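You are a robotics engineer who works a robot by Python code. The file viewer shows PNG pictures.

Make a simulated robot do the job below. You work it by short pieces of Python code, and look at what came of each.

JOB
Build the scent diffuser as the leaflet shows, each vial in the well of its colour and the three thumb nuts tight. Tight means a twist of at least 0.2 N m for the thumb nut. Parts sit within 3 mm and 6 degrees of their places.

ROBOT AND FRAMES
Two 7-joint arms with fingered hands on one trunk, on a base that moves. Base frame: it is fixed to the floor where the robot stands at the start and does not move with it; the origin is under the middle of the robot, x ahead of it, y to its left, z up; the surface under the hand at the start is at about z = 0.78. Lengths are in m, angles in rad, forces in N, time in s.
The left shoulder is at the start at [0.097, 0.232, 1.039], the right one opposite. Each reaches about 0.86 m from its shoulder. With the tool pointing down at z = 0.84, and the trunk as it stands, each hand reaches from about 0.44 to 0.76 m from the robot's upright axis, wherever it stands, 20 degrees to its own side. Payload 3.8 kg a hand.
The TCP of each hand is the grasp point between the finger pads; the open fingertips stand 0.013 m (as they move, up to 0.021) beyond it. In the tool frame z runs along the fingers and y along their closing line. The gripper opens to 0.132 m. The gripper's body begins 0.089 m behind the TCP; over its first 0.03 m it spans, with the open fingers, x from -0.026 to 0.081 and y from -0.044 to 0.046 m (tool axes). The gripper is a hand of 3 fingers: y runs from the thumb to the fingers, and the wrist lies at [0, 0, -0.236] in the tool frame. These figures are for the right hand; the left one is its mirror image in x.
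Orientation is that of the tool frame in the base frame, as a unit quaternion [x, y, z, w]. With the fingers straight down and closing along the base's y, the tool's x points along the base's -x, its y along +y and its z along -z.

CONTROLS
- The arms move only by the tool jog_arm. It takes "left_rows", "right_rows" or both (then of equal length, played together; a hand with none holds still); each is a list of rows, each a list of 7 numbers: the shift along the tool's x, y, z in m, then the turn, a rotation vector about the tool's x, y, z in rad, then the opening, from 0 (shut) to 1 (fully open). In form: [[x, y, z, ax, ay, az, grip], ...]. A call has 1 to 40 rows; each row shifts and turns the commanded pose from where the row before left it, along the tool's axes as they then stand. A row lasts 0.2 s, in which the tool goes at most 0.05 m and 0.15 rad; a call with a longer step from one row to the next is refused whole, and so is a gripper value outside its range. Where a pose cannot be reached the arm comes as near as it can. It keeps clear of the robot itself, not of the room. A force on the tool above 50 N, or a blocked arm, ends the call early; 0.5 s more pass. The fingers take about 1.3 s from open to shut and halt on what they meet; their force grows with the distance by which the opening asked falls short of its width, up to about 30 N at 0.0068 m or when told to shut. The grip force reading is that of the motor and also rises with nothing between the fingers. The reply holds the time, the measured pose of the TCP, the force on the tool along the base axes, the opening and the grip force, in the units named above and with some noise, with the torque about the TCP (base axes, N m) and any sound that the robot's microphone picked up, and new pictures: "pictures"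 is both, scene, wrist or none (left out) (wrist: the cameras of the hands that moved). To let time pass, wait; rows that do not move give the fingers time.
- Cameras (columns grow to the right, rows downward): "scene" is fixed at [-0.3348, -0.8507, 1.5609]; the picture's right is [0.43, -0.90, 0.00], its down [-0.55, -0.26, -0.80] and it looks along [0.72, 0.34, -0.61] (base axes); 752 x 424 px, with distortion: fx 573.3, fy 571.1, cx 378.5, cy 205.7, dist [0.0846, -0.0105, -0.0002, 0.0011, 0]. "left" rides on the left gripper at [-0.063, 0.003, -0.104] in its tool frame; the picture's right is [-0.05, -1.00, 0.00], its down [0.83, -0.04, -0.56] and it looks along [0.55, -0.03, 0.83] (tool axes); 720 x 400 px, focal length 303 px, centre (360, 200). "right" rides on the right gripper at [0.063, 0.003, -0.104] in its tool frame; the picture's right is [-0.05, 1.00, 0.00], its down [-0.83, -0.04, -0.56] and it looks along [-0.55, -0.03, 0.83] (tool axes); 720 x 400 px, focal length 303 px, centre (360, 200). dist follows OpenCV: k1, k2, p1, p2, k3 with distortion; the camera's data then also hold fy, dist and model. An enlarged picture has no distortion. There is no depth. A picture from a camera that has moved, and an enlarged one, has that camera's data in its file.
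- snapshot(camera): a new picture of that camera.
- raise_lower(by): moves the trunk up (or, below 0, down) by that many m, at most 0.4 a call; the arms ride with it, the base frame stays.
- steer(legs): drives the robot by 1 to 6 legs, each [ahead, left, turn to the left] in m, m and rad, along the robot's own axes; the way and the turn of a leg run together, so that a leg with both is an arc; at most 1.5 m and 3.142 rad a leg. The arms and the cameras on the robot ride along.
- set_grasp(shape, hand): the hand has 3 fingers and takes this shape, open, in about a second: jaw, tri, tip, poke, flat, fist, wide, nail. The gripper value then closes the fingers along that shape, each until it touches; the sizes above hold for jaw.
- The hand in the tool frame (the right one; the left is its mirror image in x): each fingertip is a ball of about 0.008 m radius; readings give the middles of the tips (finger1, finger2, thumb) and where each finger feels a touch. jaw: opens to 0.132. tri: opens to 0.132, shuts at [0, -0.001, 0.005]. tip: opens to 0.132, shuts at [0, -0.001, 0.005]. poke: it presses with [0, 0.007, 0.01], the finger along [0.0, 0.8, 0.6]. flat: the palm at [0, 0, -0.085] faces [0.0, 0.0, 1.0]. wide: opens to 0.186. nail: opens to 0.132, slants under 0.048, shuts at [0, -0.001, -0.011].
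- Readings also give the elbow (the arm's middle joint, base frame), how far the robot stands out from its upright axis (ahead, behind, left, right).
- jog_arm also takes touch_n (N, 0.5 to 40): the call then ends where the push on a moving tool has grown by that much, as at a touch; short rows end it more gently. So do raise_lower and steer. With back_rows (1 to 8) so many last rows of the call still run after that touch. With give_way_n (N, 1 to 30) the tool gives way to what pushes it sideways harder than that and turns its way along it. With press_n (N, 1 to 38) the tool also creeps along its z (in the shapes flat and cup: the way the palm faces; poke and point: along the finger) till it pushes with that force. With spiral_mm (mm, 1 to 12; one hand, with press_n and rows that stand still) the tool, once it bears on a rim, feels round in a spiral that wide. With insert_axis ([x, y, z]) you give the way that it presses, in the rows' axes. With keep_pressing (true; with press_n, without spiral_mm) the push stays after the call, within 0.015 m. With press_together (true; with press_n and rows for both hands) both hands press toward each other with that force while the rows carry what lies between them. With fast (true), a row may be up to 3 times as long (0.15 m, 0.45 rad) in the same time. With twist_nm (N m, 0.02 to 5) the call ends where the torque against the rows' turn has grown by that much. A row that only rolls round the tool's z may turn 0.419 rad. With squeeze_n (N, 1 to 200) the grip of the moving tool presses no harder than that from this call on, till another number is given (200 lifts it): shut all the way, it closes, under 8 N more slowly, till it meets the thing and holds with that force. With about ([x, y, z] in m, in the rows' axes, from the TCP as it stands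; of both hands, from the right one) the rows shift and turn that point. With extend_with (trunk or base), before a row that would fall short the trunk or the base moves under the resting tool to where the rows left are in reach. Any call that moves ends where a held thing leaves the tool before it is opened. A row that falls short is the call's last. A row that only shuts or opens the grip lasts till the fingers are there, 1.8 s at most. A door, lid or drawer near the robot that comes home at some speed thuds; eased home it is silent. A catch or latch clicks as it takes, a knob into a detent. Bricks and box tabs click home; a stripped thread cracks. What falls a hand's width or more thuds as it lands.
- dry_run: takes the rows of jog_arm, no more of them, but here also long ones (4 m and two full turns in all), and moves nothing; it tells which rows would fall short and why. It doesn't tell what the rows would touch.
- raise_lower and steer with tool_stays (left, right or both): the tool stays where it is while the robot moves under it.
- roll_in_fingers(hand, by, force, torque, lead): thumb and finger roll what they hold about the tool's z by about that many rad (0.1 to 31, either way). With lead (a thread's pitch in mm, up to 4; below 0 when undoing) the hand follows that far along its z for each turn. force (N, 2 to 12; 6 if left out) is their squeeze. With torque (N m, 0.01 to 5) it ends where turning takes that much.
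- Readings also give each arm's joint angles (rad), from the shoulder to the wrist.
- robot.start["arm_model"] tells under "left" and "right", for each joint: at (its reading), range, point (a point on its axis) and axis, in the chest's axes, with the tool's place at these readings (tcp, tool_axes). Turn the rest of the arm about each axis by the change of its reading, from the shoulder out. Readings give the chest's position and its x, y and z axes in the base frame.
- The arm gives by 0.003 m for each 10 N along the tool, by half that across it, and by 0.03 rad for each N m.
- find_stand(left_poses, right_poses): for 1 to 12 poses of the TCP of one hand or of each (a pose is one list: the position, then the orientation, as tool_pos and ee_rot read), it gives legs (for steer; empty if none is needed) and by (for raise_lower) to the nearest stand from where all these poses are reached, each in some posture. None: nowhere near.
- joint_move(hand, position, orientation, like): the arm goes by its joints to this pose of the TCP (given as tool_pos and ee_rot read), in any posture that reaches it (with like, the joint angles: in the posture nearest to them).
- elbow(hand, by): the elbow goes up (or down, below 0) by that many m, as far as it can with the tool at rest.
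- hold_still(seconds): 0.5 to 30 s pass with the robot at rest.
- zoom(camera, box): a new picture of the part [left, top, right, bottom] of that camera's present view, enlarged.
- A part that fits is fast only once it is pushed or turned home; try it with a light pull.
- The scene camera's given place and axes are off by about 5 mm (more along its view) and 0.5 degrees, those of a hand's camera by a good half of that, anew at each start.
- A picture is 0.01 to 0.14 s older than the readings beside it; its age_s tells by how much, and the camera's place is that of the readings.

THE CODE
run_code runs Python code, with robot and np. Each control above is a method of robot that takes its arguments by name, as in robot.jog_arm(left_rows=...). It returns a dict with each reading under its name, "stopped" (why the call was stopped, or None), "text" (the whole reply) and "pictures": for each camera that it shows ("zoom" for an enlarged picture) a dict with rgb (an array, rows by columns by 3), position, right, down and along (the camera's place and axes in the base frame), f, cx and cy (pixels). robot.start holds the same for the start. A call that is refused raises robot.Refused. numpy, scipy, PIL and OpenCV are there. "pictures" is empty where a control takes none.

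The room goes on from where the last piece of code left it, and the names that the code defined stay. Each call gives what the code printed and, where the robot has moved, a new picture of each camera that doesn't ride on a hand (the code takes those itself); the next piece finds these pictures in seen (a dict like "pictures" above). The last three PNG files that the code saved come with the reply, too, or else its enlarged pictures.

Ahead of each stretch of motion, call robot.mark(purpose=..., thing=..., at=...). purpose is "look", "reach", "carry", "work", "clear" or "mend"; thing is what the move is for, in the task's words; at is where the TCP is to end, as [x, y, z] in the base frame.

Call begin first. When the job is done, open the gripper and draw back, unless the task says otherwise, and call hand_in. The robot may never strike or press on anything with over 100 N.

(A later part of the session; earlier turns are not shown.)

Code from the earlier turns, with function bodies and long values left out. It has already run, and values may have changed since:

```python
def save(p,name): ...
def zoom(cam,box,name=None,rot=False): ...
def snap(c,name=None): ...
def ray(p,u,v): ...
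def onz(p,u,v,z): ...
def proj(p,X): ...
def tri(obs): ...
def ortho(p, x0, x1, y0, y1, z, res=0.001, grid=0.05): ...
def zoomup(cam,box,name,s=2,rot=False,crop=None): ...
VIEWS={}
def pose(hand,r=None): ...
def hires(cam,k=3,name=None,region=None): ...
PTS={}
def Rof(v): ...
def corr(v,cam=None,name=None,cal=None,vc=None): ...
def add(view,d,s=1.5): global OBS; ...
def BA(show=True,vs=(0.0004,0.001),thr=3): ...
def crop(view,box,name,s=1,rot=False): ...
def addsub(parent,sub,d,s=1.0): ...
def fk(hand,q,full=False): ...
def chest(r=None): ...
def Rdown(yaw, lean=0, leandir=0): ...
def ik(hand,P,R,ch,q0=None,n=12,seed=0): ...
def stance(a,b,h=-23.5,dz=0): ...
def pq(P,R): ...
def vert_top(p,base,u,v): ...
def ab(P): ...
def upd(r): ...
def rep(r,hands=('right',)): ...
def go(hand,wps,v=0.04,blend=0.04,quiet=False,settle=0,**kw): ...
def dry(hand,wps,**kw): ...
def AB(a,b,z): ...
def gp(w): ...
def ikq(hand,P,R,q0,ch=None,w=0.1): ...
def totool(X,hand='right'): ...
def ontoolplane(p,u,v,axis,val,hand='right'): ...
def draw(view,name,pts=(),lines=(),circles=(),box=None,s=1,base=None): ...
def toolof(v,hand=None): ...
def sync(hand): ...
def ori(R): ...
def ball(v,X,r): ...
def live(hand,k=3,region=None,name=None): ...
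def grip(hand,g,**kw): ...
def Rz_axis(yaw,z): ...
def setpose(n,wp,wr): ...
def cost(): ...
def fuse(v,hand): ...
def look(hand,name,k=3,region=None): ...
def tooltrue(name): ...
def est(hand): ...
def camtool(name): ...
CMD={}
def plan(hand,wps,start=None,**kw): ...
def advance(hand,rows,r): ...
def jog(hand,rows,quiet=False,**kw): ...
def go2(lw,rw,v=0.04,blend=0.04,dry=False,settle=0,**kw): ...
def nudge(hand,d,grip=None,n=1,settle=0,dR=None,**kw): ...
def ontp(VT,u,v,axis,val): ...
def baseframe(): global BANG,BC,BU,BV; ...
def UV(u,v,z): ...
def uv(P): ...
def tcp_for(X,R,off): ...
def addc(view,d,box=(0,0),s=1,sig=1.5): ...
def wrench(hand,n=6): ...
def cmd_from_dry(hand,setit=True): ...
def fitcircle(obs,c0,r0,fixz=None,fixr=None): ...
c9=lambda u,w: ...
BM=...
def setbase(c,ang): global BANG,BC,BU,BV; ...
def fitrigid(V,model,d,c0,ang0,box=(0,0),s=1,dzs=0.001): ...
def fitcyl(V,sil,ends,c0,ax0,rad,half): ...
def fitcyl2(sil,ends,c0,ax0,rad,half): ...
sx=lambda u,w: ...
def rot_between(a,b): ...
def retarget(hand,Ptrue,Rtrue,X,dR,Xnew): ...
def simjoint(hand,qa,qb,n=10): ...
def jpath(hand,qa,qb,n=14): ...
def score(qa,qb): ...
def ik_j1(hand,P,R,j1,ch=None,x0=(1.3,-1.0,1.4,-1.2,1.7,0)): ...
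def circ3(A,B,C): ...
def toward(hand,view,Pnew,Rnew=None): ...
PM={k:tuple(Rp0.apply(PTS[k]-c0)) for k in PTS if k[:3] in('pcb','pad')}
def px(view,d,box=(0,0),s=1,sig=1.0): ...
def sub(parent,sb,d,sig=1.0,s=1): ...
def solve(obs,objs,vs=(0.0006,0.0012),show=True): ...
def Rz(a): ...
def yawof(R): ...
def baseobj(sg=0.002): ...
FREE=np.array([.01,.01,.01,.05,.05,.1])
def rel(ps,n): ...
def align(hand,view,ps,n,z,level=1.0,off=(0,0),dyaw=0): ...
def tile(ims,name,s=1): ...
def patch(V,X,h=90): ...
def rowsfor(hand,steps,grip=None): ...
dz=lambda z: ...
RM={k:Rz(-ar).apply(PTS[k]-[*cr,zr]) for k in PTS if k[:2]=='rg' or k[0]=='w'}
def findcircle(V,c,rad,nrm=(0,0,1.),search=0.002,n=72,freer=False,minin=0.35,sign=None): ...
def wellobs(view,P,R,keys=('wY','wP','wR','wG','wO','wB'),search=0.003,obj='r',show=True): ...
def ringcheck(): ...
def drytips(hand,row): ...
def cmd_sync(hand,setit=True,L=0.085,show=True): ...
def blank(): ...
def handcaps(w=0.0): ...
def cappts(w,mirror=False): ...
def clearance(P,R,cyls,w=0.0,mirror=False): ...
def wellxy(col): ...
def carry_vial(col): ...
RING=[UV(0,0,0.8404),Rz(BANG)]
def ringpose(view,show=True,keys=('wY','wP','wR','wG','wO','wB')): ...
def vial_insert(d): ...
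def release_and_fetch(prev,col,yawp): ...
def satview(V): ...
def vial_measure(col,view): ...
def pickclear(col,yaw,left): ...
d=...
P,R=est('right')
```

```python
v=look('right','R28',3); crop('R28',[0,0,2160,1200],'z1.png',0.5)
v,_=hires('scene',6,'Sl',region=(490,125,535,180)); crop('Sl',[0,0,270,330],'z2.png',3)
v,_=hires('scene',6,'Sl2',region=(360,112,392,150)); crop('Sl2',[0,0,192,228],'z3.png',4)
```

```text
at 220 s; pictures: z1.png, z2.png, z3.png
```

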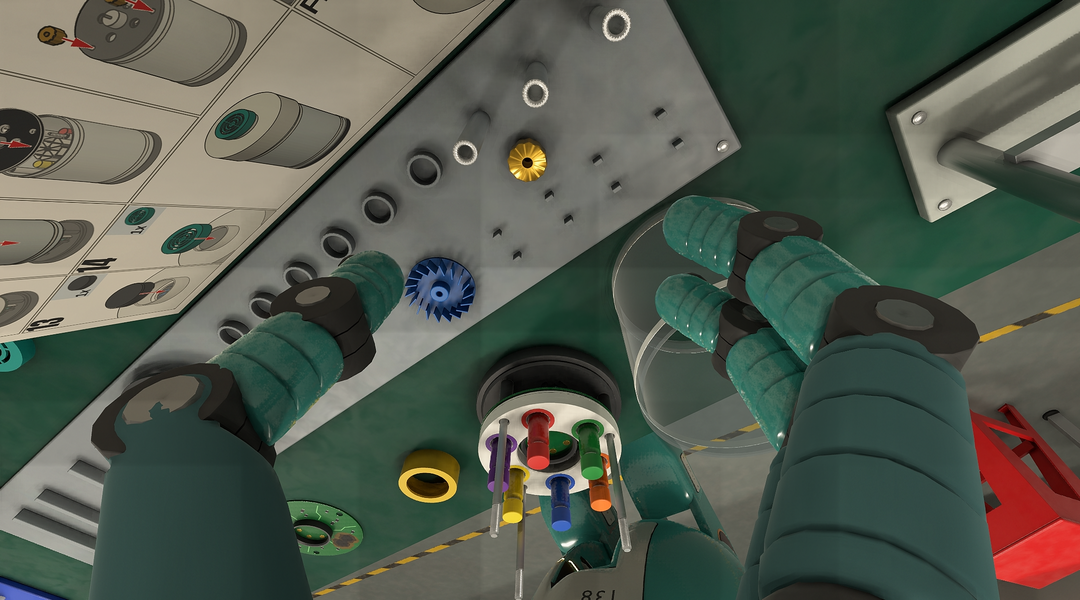

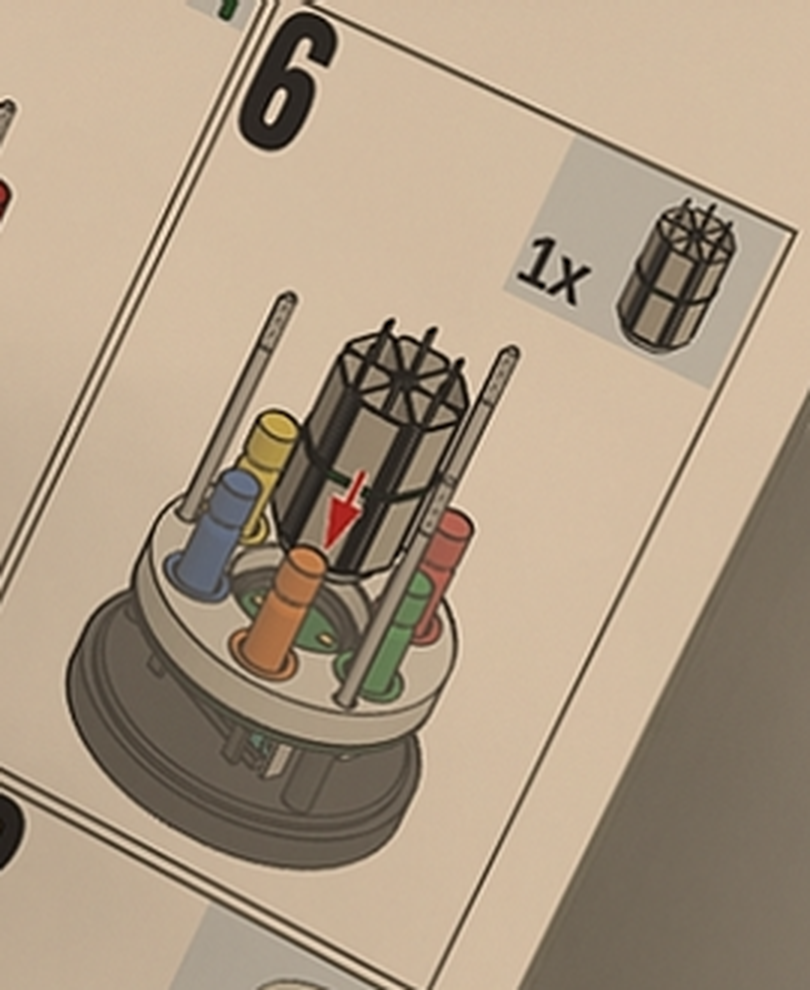

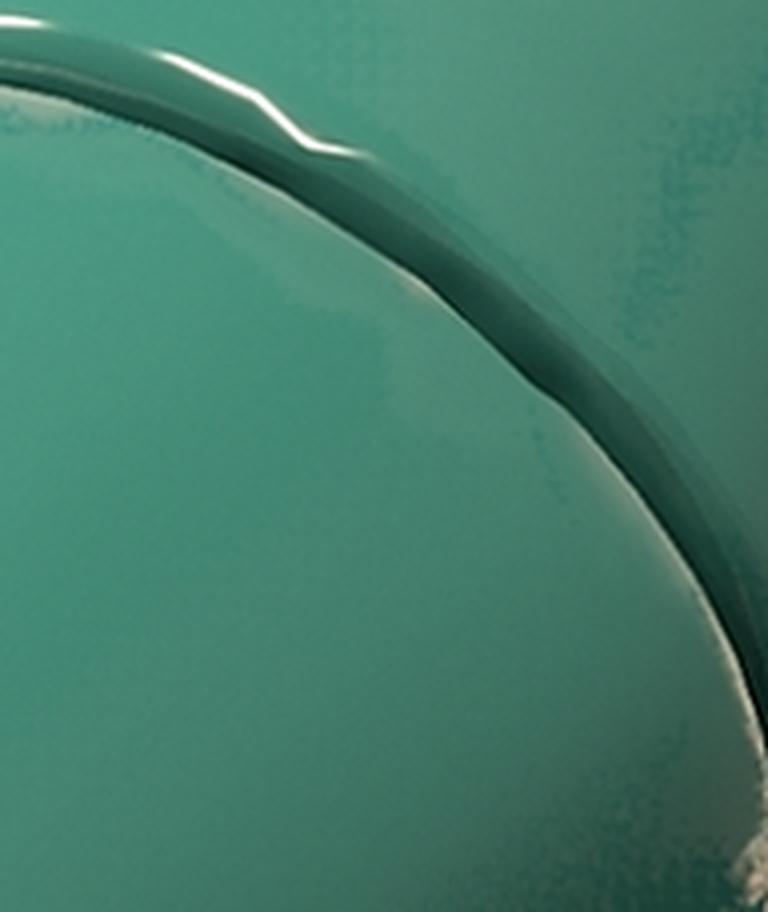

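```python
VL=corr('L14'); VS=corr('Sc'); l=lambda u,w:((u+.5)/1.3-.5,(w+.5)/1.3-.5); s_=lambda u,w:((u+.5)/2.5-.5,(w+.5)/2.5-.5)
tipsL=[(398,416),(604,459),(654,647),(519,783),(332,747),(267,570)]; colL=[(405,328),(586,367),(634,537),(515,661),(348,629),(290,466)]
for z in(0.85,0.856): 
    X=np.array([onz(VL,*l(*p),z) for p in tipsL]); c=X.mean(0); print(z,c,np.linalg.norm(X-c,axis=1).round(4),np.degrees(np.arctan2((X-c)[:,1],(X-c)[:,0])).round(1), (proj(VS,X)*2.5).round())
for z in(0.83,0.836):
    X=np.array([onz(VL,*l(*p),z) for p in colL]); c=X.mean(0); print(z,c,np.linalg.norm(X-c,axis=1).mean(),(proj(VS,X)*2.5).round().tolist())
print('foot',fitcircle([(VS,*s_(*p)) for p in[(425,618),(500,636),(580,620),(632,580)]],(0.642,0.416,0.78),0.019,fixz=0.78)[:2])
print(onz(VL,*l(1040/0.9*0,0),0.8)*0, PTS['scrBlue']); blank()
```

```text
0.85 [0.6305 0.4071 0.85  ] [0.0174 0.0175 0.017  0.0172 0.0174 0.017 ] [  50.5   -9.4  -69.1 -130.   171.   111.3] [[400. 215.]
 [493. 218.]
 [500. 257.]
 [417. 295.]
 [324. 292.]
 [317. 252.]]
0.856 [0.6324 0.4084 0.856 ] [0.0168 0.017  0.0165 0.0167 0.0169 0.0165] [  50.5   -9.4  -69.1 -130.   171.   111.3] [[393. 180.]
 [484. 183.]
 [491. 221.]
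 [410. 257.]
 [320. 254.]
 [313. 215.]]
0.83 [0.6327 0.4084 0.83  ] 0.016439539830083113 [[435.0, 310.0], [523.0, 313.0], [531.0, 351.0], [453.0, 386.0], [365.0, 384.0], [358.0, 345.0]]
0.836 [0.6344 0.4095 0.836 ] 0.015979643736233774 [[428.0, 276.0], [514.0, 279.0], [522.0, 316.0], [446.0, 350.0], [360.0, 347.0], [353.0, 310.0]]
foot (array([0.6345, 0.409 , 0.78  ]), np.float64(0.01870197555962598))
[0. 0. 0.] [0.8703 0.2838 0.788 ]
at 220 s; pictures: z0.png
```

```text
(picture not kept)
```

```python
cg=np.array([0.6342,0.4093,0]); acg=110.6
print([round(np.linalg.norm(onz(VL,*l(*p),0.85)[:2]-[0.6313,0.4077]),4) for p in[(182,580),(750,520),(455,813),(690,708),(540,792),(290,757),(728,615)]])
for z in(0.848,0.852): print(z,(proj(VS,[onz(VL,*l(*p),z) for p in[(182,580),(750,520),(455,813),(690,708),(372,798)]])*2.5).round().tolist())
cmd_sync('left',show=False); Rg=Rdown(acg); Pg=cg+[0,0,0.849]
robot.mark(purpose='reach',thing='wick cage',at=Pg.tolist())
r=go('left',[(Pg+[0,0,0.045],Rg,gp(.068)),(Pg+[0,0,0.012],None,None,0.02),(Pg,None,gp(.064),0.006)],v=0.025,blend=[0.02,0],settle=1)
v=look('left','L15',4,(220,90,500,300)); P,R=tooltrue('L15'); print(P)
CM={'t%d'%i:np.array([.0164*np.cos(np.radians(60*i)),.0164*np.sin(np.radians(60*i)),0.080]) for i in range(6)}
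CM.update({'c%d'%i:np.array([.0161*np.cos(np.radians(60*i)),.0161*np.sin(np.radians(60*i)),0.0555]) for i in range(6)})
draw('L15','z1.png',pts=[cg+[0,0,.78]+Rz(acg).apply(x) for x in CM.values()],s=0.9)
```

```text
[np.float64(0.0239), np.float64(0.0253), np.float64(0.0205), np.float64(0.0226), np.float64(0.0197), np.float64(0.0214), np.float64(0.023)]
0.848 [[274.0, 268.0], [562.0, 238.0], [381.0, 317.0], [516.0, 283.0], [339.0, 316.0]]
0.852 [[272.0, 244.0], [555.0, 214.0], [377.0, 292.0], [510.0, 258.0], [336.0, 290.0]]
stopped: None | t 221.7
 left P [0.6345 0.4095 0.8489] yaw 110.8 zaxis [ 0.  0. -1.] F [-0.7, -0.7, 0.0] T [0.03, 0.0, -0.01] gap 0.0639 gf 0.0 q [1.72, 2.06, -1.4, 1.49, -1.23, 1.42, -0.97]
 note: left joints allow a turn about the tool's z of: [1.92, -4.014]
[0.6333 0.4097 0.849 ]
at 222 s; pictures: scene, z1.png
```

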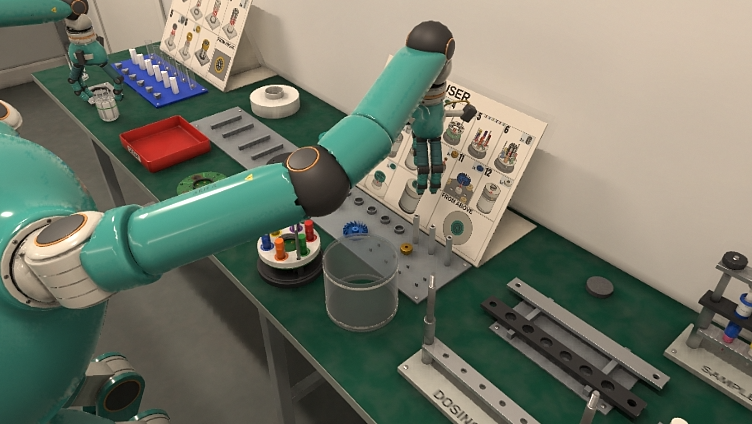

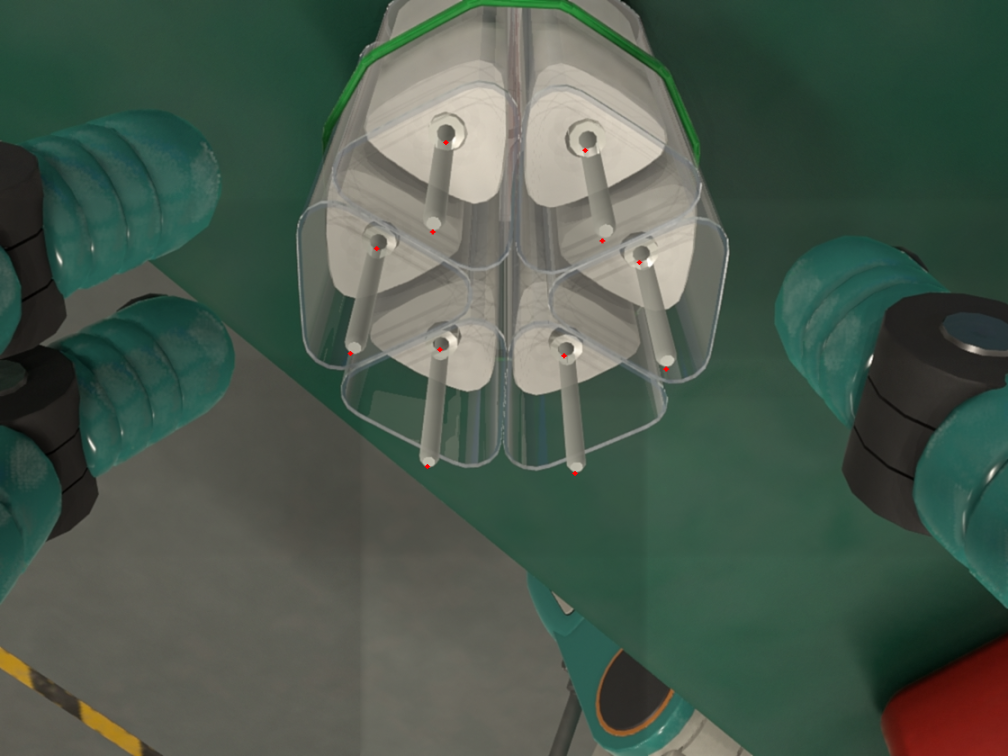

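```python
r=jog('left',rowsfor('left',[dz(-0.0015)],gp(.058))+[[0]*6+[gp(.034)]]*2,squeeze_n=8); print(r['left_fingertips'],r.get('left_touch'))
Pc,Rc=CMD['left']; Rb=Rdown(BANG+150); Ph=UV(0,0,0.912)
robot.mark(purpose='carry',thing='wick cage',at=UV(0,0,0.894).tolist())
if r['left_finger_force']>4:
    wps=[(Pc+[0,0,0.012],None,None,0.008),(Pc+[0,0,0.11],None,None),(AB(0.45,0.05,1.015),Rb,None),(UV(0,0,1.015),None,None),(UV(0,0,0.965),None,None,0.015)]
    r=go('left',wps,v=0.04,blend=[0,0.07,0.06,0.015],settle=1); print(r['left_fingertips'],r.get('left_touch'))
    v=look('left','L16',4,(200,20,520,260)); save(v,'z1.png')
    v=look('right','R29',6,(300,250,430,400)); save(v,'z2.png')
```

```text
stopped: None | t 222.9
 left P [0.6334 0.4098 0.847 ] yaw 110.8 zaxis [ 0.  0. -1.] F [-0.2, -0.3, 0.1] T [0.02, 0.01, 0.01] gap 0.0425 gf 8.3 q [1.72, 2.06, -1.4, 1.49, -1.22, 1.41, -0.97]
 note: left joints allow a turn about the tool's z of: [1.92, -4.014]
[[-0.012, 0.0291, 0.0044], [0.0122, 0.029, 0.0055], [0.0, -0.0294, 0.0034]] [[-0.0087, 0.0238, 0.0051], [0.0074, 0.0241, 0.0048], [-0.0003, -0.0226, 0.0036]]
stopped: None | t 229.2
 left P [ 0.3396 -0.3488  0.9652] yaw 132.6 zaxis [-0.001 -0.003 -1.   ] F [-0.1, -0.8, 0.1] T [-0.01, -0.02, -0.02] gap 0.0411 gf 7.5 q [2.56, 0.21, -1.34, 1.07, -1.19, 1.69, 1.01]
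 note: left joints allow a turn about the tool's z of: [4.014, -2.094]
[[-0.012, 0.0291, 0.0044], [0.0121, 0.0276, 0.0052], [0.0, -0.0294, 0.0034]] [[-0.0094, 0.0229, 0.0052], [0.0081, 0.0225, 0.0058], [0.0008, -0.0229, 0.0041]]
at 229 s; pictures: scene, z1.png, z2.png
```

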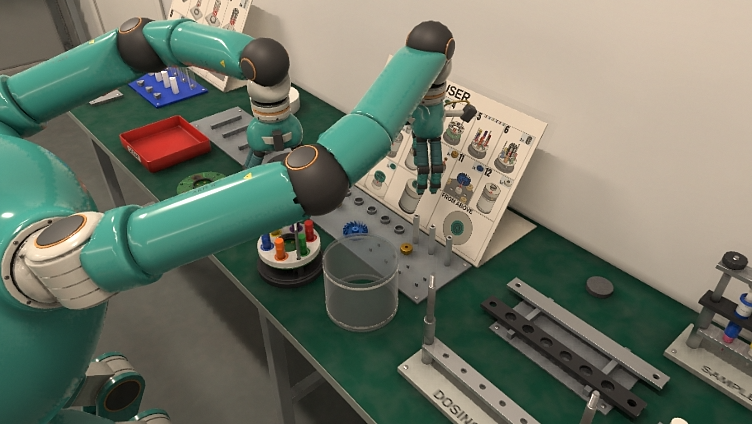

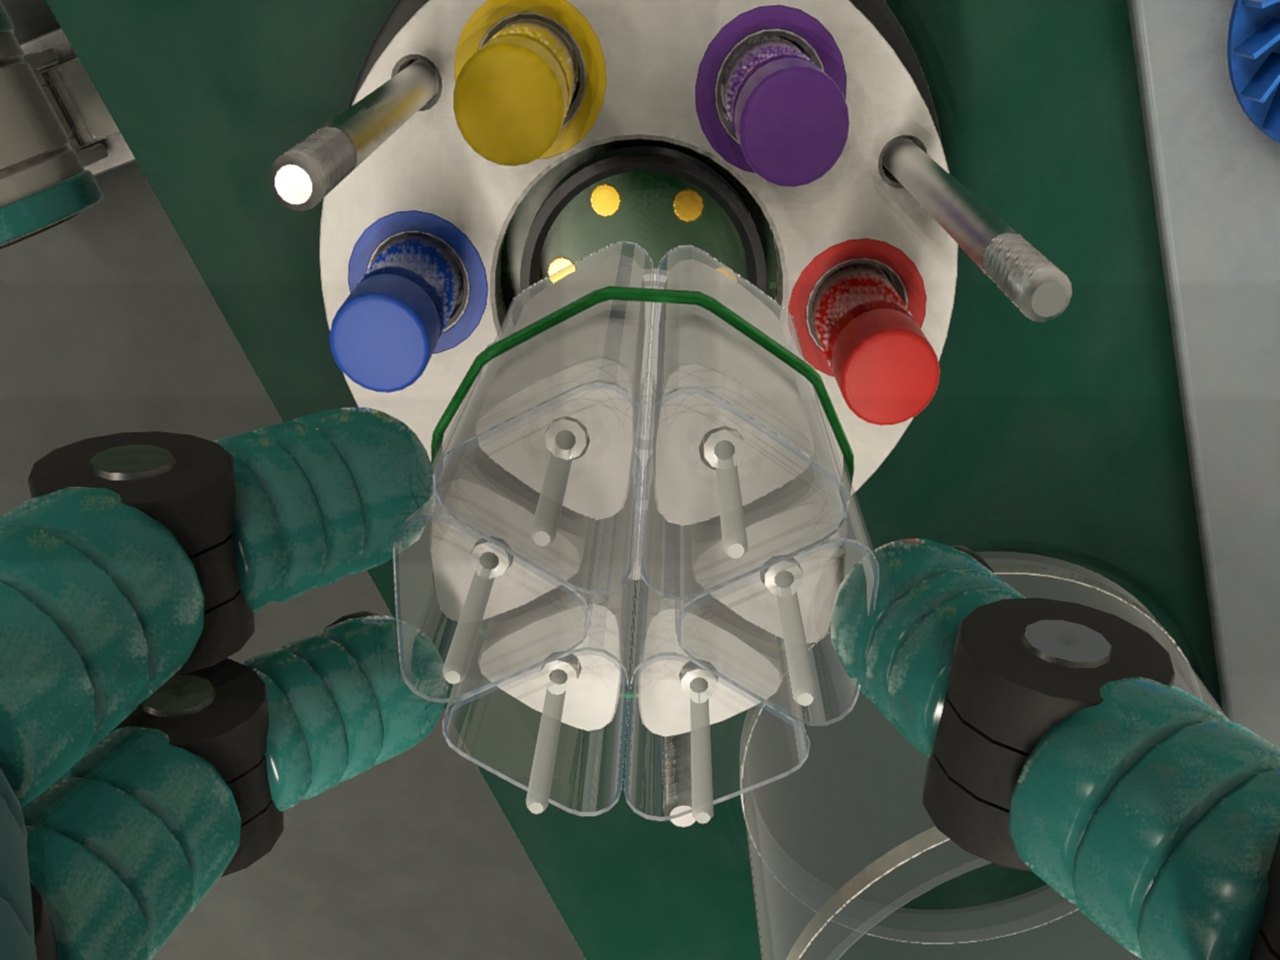

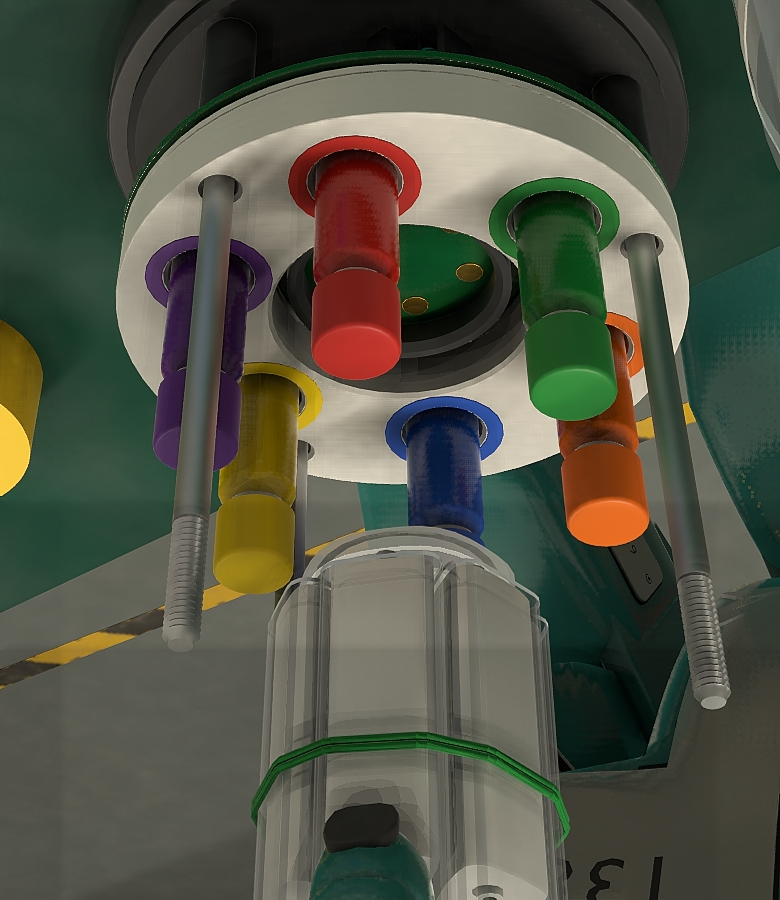

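```python
import inspect, types
names=[k for k,v in globals().items() if isinstance(v,types.FunctionType)]
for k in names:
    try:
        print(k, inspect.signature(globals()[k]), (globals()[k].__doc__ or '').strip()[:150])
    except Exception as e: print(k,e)
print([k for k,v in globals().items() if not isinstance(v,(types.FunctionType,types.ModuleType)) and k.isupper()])
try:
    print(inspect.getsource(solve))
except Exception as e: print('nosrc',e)
print(list(VIEWS.keys()))
print({k:np.round(v,4).tolist() for k,v in PTS.items()})
print(CM); print(BM)
blank()
```

```text
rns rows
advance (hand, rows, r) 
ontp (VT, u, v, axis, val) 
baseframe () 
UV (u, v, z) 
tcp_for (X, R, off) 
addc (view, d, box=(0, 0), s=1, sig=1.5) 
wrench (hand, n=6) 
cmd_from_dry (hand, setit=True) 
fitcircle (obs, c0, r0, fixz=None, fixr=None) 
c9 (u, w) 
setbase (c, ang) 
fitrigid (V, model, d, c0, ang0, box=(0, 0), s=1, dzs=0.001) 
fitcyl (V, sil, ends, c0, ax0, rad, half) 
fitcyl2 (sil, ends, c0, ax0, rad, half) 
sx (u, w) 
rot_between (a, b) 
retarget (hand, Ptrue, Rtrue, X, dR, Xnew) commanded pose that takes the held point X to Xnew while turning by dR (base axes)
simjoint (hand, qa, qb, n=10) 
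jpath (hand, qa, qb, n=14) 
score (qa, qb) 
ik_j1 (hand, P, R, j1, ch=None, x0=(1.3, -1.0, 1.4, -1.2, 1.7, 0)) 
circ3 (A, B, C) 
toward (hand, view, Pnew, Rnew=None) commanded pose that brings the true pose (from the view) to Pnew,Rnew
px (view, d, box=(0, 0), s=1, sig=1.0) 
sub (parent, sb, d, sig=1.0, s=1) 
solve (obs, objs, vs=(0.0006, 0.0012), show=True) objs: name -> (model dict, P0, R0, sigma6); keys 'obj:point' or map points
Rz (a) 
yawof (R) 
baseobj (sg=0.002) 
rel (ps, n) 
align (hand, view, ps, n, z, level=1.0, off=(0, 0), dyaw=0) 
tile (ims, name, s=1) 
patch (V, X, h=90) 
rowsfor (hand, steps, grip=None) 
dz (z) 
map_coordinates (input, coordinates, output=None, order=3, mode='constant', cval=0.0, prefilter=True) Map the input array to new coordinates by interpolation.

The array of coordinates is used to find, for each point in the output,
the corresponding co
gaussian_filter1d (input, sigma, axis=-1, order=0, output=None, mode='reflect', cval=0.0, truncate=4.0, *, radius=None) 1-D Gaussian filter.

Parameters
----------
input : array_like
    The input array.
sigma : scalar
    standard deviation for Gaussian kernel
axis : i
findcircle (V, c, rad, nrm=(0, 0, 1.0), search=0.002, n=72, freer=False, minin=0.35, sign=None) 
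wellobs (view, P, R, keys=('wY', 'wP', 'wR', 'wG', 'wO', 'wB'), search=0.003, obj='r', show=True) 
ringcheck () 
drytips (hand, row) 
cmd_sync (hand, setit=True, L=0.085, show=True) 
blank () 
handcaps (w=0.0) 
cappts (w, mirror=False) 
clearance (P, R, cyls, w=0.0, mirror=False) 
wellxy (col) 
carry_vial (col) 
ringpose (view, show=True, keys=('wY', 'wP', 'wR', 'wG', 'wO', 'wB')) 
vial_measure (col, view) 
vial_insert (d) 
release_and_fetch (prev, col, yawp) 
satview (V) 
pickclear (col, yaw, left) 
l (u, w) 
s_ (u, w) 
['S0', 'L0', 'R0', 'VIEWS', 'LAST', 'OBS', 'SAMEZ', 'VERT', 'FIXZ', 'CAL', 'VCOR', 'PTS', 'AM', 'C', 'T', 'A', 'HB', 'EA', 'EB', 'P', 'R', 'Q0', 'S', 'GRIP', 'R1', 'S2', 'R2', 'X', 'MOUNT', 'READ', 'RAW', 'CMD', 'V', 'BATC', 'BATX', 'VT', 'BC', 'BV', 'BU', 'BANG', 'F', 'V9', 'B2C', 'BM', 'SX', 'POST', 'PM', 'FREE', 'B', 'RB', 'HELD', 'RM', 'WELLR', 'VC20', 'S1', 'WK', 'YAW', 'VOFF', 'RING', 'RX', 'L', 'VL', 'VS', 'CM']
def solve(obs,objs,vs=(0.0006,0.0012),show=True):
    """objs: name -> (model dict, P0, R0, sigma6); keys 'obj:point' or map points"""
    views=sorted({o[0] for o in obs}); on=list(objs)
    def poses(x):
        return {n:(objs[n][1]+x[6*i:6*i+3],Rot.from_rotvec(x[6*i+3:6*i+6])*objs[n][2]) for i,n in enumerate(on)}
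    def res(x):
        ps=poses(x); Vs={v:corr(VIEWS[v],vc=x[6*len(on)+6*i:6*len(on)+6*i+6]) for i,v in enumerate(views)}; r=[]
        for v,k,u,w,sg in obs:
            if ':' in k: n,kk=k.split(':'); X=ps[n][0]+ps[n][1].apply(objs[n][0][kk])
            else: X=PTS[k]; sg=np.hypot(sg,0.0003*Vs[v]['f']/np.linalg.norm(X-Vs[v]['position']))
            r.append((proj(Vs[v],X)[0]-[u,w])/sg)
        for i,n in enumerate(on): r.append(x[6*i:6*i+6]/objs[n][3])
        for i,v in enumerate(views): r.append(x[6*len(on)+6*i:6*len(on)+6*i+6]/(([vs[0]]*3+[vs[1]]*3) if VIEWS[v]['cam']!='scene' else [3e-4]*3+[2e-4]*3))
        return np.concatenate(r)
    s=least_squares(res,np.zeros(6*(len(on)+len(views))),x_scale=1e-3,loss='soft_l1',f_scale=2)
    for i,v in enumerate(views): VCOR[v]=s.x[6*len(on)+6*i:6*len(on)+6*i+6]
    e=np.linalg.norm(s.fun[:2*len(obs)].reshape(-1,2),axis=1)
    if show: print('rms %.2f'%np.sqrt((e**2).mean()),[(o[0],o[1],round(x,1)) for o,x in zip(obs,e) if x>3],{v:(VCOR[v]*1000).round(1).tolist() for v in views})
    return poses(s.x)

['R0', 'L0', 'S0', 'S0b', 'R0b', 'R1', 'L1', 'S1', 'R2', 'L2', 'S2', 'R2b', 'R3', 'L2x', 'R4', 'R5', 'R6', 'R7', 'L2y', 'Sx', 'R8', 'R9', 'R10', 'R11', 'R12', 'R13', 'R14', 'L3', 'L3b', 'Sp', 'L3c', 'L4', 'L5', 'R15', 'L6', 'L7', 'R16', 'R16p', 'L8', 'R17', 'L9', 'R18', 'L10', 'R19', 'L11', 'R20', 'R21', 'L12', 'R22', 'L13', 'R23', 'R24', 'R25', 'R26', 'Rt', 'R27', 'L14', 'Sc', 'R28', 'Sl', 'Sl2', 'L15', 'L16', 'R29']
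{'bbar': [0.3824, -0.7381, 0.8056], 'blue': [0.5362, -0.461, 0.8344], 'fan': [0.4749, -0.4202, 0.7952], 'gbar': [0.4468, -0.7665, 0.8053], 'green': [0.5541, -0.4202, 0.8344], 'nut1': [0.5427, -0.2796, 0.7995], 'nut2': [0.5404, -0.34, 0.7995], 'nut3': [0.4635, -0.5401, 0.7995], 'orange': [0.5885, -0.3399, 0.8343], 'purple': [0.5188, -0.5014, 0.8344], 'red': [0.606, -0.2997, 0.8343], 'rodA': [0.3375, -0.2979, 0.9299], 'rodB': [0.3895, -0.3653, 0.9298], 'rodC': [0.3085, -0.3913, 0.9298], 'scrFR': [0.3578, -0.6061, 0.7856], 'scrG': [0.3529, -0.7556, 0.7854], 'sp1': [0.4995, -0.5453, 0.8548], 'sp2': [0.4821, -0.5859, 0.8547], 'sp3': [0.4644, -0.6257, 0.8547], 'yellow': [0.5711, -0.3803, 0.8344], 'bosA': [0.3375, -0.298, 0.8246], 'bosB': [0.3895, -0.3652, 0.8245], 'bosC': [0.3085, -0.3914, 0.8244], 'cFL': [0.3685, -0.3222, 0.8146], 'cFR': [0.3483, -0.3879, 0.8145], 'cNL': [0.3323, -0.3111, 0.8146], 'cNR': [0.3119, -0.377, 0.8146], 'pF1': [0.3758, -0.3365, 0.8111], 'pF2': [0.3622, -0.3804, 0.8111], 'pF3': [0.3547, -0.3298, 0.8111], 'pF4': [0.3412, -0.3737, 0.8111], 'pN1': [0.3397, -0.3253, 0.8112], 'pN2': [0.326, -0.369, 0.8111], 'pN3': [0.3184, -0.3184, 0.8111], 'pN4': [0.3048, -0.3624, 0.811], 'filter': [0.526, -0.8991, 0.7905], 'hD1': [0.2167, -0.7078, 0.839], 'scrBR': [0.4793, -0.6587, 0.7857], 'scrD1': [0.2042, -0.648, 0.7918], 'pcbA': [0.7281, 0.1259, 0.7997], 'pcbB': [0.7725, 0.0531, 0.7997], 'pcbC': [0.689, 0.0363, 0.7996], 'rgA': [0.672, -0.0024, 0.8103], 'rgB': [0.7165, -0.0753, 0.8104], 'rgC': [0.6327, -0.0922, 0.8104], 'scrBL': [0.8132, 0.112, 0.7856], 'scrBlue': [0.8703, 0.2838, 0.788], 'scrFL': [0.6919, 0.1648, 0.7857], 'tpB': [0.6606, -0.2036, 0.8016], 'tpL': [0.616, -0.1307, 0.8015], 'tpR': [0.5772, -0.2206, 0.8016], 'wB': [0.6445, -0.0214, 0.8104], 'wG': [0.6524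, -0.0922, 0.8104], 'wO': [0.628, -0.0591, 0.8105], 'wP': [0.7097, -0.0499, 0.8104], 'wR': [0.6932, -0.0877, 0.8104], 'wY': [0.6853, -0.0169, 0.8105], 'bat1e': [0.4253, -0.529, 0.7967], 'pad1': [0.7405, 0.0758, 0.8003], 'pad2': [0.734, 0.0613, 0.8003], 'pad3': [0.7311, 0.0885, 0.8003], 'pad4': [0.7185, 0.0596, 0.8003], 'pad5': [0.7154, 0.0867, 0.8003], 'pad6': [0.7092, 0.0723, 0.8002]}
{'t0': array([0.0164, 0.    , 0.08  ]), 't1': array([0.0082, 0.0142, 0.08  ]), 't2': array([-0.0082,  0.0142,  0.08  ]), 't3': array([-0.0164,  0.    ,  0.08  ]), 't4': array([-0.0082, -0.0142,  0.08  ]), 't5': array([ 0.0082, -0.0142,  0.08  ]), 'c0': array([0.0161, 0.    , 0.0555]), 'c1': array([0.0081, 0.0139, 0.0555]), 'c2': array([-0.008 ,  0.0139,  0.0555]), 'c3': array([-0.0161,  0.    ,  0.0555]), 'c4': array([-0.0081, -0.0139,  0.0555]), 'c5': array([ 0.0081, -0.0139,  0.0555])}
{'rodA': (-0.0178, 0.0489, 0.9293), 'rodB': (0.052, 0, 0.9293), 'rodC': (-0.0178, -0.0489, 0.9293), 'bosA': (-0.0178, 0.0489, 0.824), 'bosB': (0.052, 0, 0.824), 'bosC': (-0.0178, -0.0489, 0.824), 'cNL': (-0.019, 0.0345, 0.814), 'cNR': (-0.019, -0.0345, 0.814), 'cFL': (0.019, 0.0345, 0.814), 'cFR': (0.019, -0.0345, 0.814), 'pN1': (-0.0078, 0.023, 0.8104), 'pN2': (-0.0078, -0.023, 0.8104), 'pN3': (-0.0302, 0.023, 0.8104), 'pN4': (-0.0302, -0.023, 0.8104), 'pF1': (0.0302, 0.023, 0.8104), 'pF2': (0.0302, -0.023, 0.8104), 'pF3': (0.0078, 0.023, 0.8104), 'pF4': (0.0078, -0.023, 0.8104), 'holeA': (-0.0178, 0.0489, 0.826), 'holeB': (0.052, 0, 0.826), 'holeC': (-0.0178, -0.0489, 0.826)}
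at 229 s; pictures: z0.png
```

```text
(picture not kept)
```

```python
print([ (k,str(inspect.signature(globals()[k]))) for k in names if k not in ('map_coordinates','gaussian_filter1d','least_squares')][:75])
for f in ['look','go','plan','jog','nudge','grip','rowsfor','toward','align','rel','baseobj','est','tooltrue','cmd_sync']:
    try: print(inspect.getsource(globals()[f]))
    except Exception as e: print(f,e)
blank()
```

```text
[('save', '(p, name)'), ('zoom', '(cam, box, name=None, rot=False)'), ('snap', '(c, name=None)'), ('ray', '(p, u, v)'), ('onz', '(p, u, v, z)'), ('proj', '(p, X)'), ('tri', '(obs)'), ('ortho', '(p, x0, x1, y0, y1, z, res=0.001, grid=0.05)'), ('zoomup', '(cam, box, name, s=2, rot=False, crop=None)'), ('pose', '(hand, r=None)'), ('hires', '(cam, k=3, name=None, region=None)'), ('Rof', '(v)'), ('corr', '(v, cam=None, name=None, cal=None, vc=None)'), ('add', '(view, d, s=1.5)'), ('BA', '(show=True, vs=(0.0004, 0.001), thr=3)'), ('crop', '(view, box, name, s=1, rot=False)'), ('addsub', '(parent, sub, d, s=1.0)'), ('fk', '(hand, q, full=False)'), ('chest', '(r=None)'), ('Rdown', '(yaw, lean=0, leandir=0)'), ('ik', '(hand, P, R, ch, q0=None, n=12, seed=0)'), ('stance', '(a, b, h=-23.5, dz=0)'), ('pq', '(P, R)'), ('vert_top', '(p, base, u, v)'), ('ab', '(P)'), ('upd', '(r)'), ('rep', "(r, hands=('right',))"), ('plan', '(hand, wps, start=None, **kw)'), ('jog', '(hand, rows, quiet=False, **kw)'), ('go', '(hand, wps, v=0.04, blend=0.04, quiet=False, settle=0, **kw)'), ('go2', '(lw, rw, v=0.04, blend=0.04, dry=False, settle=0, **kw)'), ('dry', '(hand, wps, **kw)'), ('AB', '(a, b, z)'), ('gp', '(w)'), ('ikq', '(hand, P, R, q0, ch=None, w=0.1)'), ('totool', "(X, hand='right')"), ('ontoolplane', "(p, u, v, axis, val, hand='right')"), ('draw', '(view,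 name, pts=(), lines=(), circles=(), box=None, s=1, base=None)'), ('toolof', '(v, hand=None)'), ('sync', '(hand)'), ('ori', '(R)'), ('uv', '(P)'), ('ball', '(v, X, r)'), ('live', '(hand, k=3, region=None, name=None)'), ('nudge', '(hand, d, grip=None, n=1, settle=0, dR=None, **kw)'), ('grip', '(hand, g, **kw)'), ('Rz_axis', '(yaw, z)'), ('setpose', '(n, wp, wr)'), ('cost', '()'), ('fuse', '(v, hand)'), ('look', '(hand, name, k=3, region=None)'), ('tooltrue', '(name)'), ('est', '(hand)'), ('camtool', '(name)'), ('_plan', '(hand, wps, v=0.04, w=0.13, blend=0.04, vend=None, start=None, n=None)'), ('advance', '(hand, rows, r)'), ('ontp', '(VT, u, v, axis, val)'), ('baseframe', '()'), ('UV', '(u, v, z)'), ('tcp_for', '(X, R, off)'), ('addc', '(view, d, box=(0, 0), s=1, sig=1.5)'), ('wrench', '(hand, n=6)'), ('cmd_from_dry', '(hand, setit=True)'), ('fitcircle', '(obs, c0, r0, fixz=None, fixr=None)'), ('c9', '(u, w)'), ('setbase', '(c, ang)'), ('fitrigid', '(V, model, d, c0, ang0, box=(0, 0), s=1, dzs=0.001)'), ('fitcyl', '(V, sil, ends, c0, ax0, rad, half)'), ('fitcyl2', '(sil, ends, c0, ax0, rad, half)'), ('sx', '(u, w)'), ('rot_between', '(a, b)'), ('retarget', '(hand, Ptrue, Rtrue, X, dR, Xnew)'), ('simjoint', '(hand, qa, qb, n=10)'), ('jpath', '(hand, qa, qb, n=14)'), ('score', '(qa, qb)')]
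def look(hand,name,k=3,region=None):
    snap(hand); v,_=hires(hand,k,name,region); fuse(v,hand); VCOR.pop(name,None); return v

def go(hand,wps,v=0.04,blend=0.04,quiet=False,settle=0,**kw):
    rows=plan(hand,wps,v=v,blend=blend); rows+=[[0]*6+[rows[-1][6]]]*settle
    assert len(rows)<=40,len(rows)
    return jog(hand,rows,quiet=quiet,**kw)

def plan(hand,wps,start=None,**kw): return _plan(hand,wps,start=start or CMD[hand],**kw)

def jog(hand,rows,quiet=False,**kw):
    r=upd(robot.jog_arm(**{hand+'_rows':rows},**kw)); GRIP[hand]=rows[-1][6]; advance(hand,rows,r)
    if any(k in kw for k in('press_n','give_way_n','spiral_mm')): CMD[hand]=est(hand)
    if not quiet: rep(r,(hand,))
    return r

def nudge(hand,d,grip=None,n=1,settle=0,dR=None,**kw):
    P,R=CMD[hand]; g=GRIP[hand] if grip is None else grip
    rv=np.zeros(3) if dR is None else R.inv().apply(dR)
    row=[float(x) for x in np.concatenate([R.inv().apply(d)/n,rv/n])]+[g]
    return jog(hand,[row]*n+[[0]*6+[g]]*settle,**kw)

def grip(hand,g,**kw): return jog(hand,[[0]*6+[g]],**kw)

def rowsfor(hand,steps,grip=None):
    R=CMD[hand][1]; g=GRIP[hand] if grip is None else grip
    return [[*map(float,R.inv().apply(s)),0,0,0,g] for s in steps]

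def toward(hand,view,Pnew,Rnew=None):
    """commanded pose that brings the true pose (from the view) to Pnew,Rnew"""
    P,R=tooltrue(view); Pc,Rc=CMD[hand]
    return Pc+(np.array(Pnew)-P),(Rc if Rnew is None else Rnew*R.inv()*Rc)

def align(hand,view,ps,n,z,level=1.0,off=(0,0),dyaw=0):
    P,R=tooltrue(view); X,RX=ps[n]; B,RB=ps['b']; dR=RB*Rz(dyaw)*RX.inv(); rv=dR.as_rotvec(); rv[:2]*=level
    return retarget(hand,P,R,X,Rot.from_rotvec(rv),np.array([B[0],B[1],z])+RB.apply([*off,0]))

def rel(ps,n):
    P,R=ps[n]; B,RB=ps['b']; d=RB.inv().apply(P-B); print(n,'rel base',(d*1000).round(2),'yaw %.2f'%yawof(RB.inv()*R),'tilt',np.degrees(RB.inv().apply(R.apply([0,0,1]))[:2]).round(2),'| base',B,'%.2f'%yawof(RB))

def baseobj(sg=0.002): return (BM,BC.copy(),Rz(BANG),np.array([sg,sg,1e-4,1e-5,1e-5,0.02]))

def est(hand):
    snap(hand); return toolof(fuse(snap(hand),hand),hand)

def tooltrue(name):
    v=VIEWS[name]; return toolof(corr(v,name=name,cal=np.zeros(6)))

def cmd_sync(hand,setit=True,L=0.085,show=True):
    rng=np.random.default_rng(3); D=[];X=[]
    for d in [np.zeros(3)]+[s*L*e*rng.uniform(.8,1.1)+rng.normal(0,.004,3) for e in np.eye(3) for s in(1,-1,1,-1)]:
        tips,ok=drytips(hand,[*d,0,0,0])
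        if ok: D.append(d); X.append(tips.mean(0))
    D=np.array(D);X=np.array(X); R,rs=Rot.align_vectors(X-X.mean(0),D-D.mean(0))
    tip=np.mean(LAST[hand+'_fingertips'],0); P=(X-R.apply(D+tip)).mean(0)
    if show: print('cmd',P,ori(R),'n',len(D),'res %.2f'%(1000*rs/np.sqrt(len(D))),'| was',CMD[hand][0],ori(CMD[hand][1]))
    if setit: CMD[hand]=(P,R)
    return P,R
at 229 s; pictures: z0.png
```

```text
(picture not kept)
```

```python
blank()
```

```text
at 229 s; pictures: z0.png
```

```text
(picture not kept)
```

```python
print(FREE,PM,RM,RING[0],yawof(RING[1]),BC,BANG)
P,R=tooltrue('L16'); print(P,ori(R))
save(VIEWS['L16'],'z1.png'); save(VIEWS['R29'],'z2.png') if VIEWS['R29']['rgb'].shape[1]<1500 else print(VIEWS['R29']['rgb'].shape)
```

```text
[0.01 0.01 0.01 0.05 0.05 0.1 ] {'pcbA': (np.float64(-0.017836057264326792), np.float64(0.04884680906744342), np.float64(0.8002180109734675)), 'pcbB': (np.float64(0.05200120900939539), np.float64(-9.978160508193887e-05), np.float64(0.8002526173336084)), 'pcbC': (np.float64(-0.017836057264326792), np.float64(-0.04884680906744326), np.float64(0.800198419452333)), 'pad1': (np.float64(0.013557779867304965), np.float64(0.007955299598643282), np.float64(0.8008601926231098)), 'pad2': (np.float64(0.01344552143936859), np.float64(-0.007932238070478503), np.float64(0.8008713914805619)), 'pad3': (np.float64(-7.946785894677386e-05), np.float64(0.015833463033194523), np.float64(0.800860121275616)), 'pad4': (np.float64(-0.00012684074468841824), np.float64(-0.01574929721510567), np.float64(0.800869151655116)), 'pad5': (np.float64(-0.013757973842889314), np.float64(0.007877096972594382), np.float64(0.8008728664744089)), 'pad6': (np.float64(-0.013731239316803031), np.float64(-0.007795933499457401), np.float64(0.800841843220543))}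 {'rgA': array([-0.0178,  0.0489,  0.    ]), 'rgB': array([0.052, 0.   , 0.   ]), 'rgC': array([-0.0178, -0.0489,  0.    ]), 'wB': array([-0.0355,  0.0205,  0.    ]), 'wG': array([ 0.   , -0.041,  0.   ]), 'wO': array([-0.0355, -0.0205,  0.    ]), 'wP': array([0.0355, 0.0205, 0.    ]), 'wR': array([ 0.0355, -0.0205,  0.    ]), 'wY': array([0.   , 0.041, 0.   ])} [ 0.3404 -0.3486  0.8404] -17.369271737774504 [ 0.3404 -0.3486  0.    ] -17.369271737774504
[ 0.3397 -0.3489  0.9652] yaw 132.50 z [-0.0007 -0.0031 -1.    ]
at 229 s; pictures: z1.png, z2.png
```

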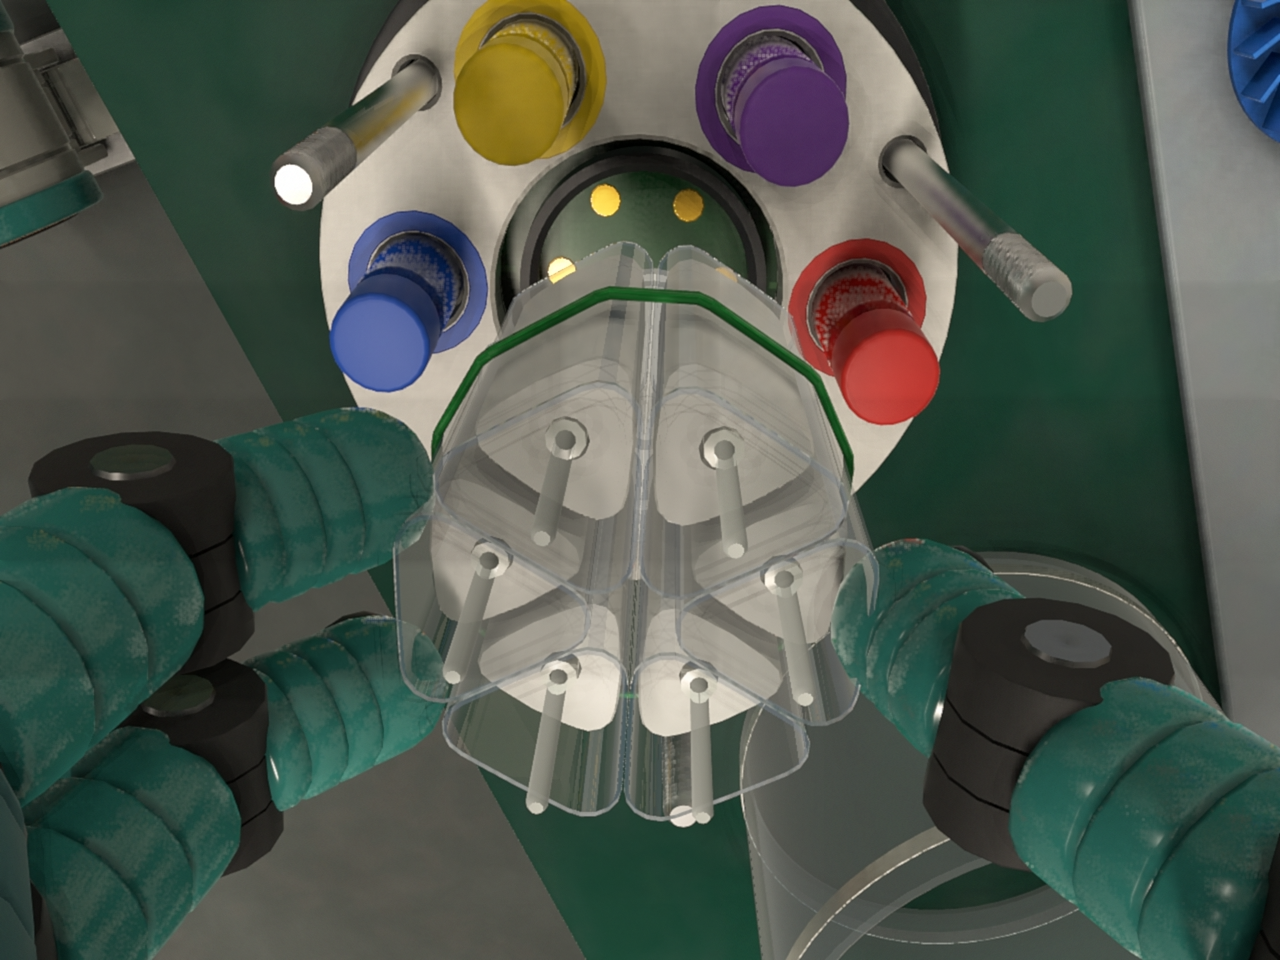

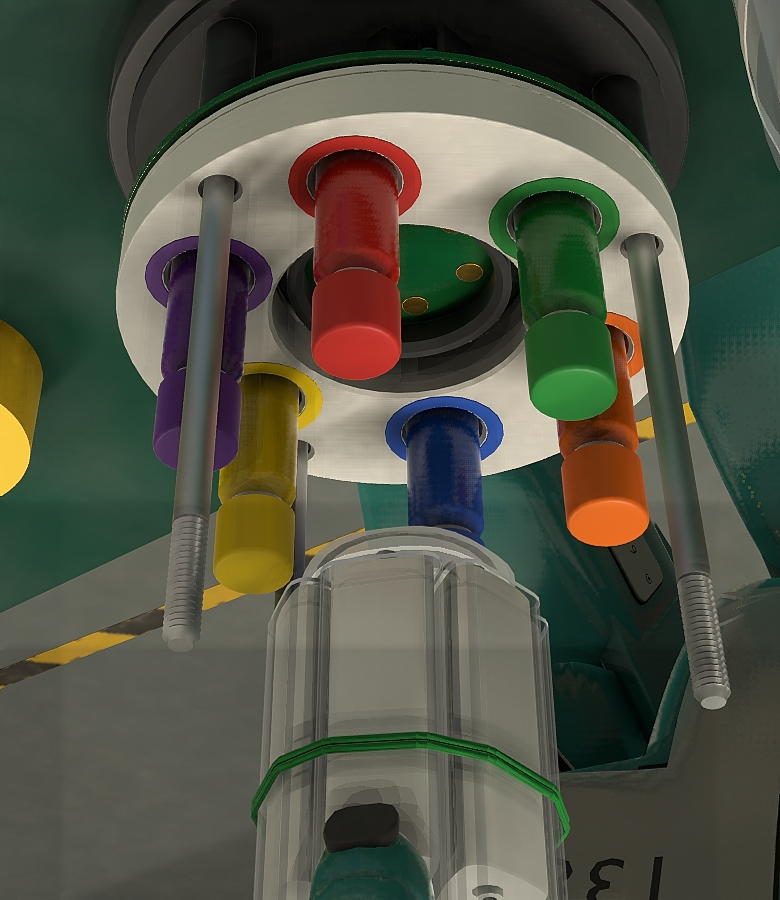

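```python
V=corr('L16'); P,R=tooltrue('L16')
X0=np.array([P[0],P[1],P[2]-0.067]); R0c=Rz(BANG+30)
tips=[(541,538),(736,550),(804,699),(702,817),(536,806),(452,677)]; cols=[(565,439),(724,449),(784,578),(698,684),(557,677),(489,560)]
d={}
for pre,L_ in (('t',tips),('c',cols)):
    for u in L_:
        k=min([pre+str(i) for i in range(6)],key=lambda k:np.linalg.norm(proj(V,X0+R0c.apply(CM[k]))[0]-u)); d['c:'+k]=u
print(d)
obs=px('L16',d,sig=1.2)+px('L16',{'b:rodA':(293,184),'b:rodB':(1049,299)})+px('R29',{'b:rodB':(180,643),'b:rodC':(712,702)},sig=1.5)
RM2={k:v+[0,0,0.8404] for k,v in RM.items()}; BM2=dict(BM); BM2.update(RM2)
obs+=wellobs('L16',*RING,obj='b')+wellobs('R29',*RING,obj='b')
ps=solve(obs,{'b':(BM2,)+baseobj()[1:],'c':(CM,X0,R0c,FREE)}); rel(ps,'c')
X,RX=ps['c']
draw('R29','z1.png',circles=[(X,0.0187,RX.apply([0,0,1])),(np.array([*ps['b'][0][:2],0.834]),0.0215)],box=(200,200,650,750),s=2)
```

```text
{'c:t1': (541, 538), 'c:t0': (736, 550), 'c:t5': (804, 699), 'c:t4': (702, 817), 'c:t3': (536, 806), 'c:t2': (452, 677), 'c:c1': (565, 439), 'c:c0': (724, 449), 'c:c5': (784, 578), 'c:c4': (698, 684), 'c:c3': (557, 677), 'c:c2': (489, 560)}
L16 {'wY': np.float64(0.56), 'wP': np.float64(0.68), 'wR': np.float64(0.67), 'wB': np.float64(0.75)}
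R29 {'wY': np.float64(0.49), 'wP': np.float64(0.71), 'wR': np.float64(0.79), 'wG': np.float64(0.75), 'wB': np.float64(0.78)}
rms 1.55 [('L16', 'c:t5', np.float64(3.1)), ('L16', 'c:t2', np.float64(3.1))] {'L16': [0.2, 0.0, -0.9, -2.4, -0.3, 0.6], 'R29': [-0.2, 0.1, -0.2, 1.8, -0.3, -0.3]}
c rel base [  0.76  -0.16 897.97] yaw 29.72 tilt [-0.89  1.61] | base [ 0.3403 -0.3495  0.    ] -17.69
at 229 s; pictures: z1.png
```

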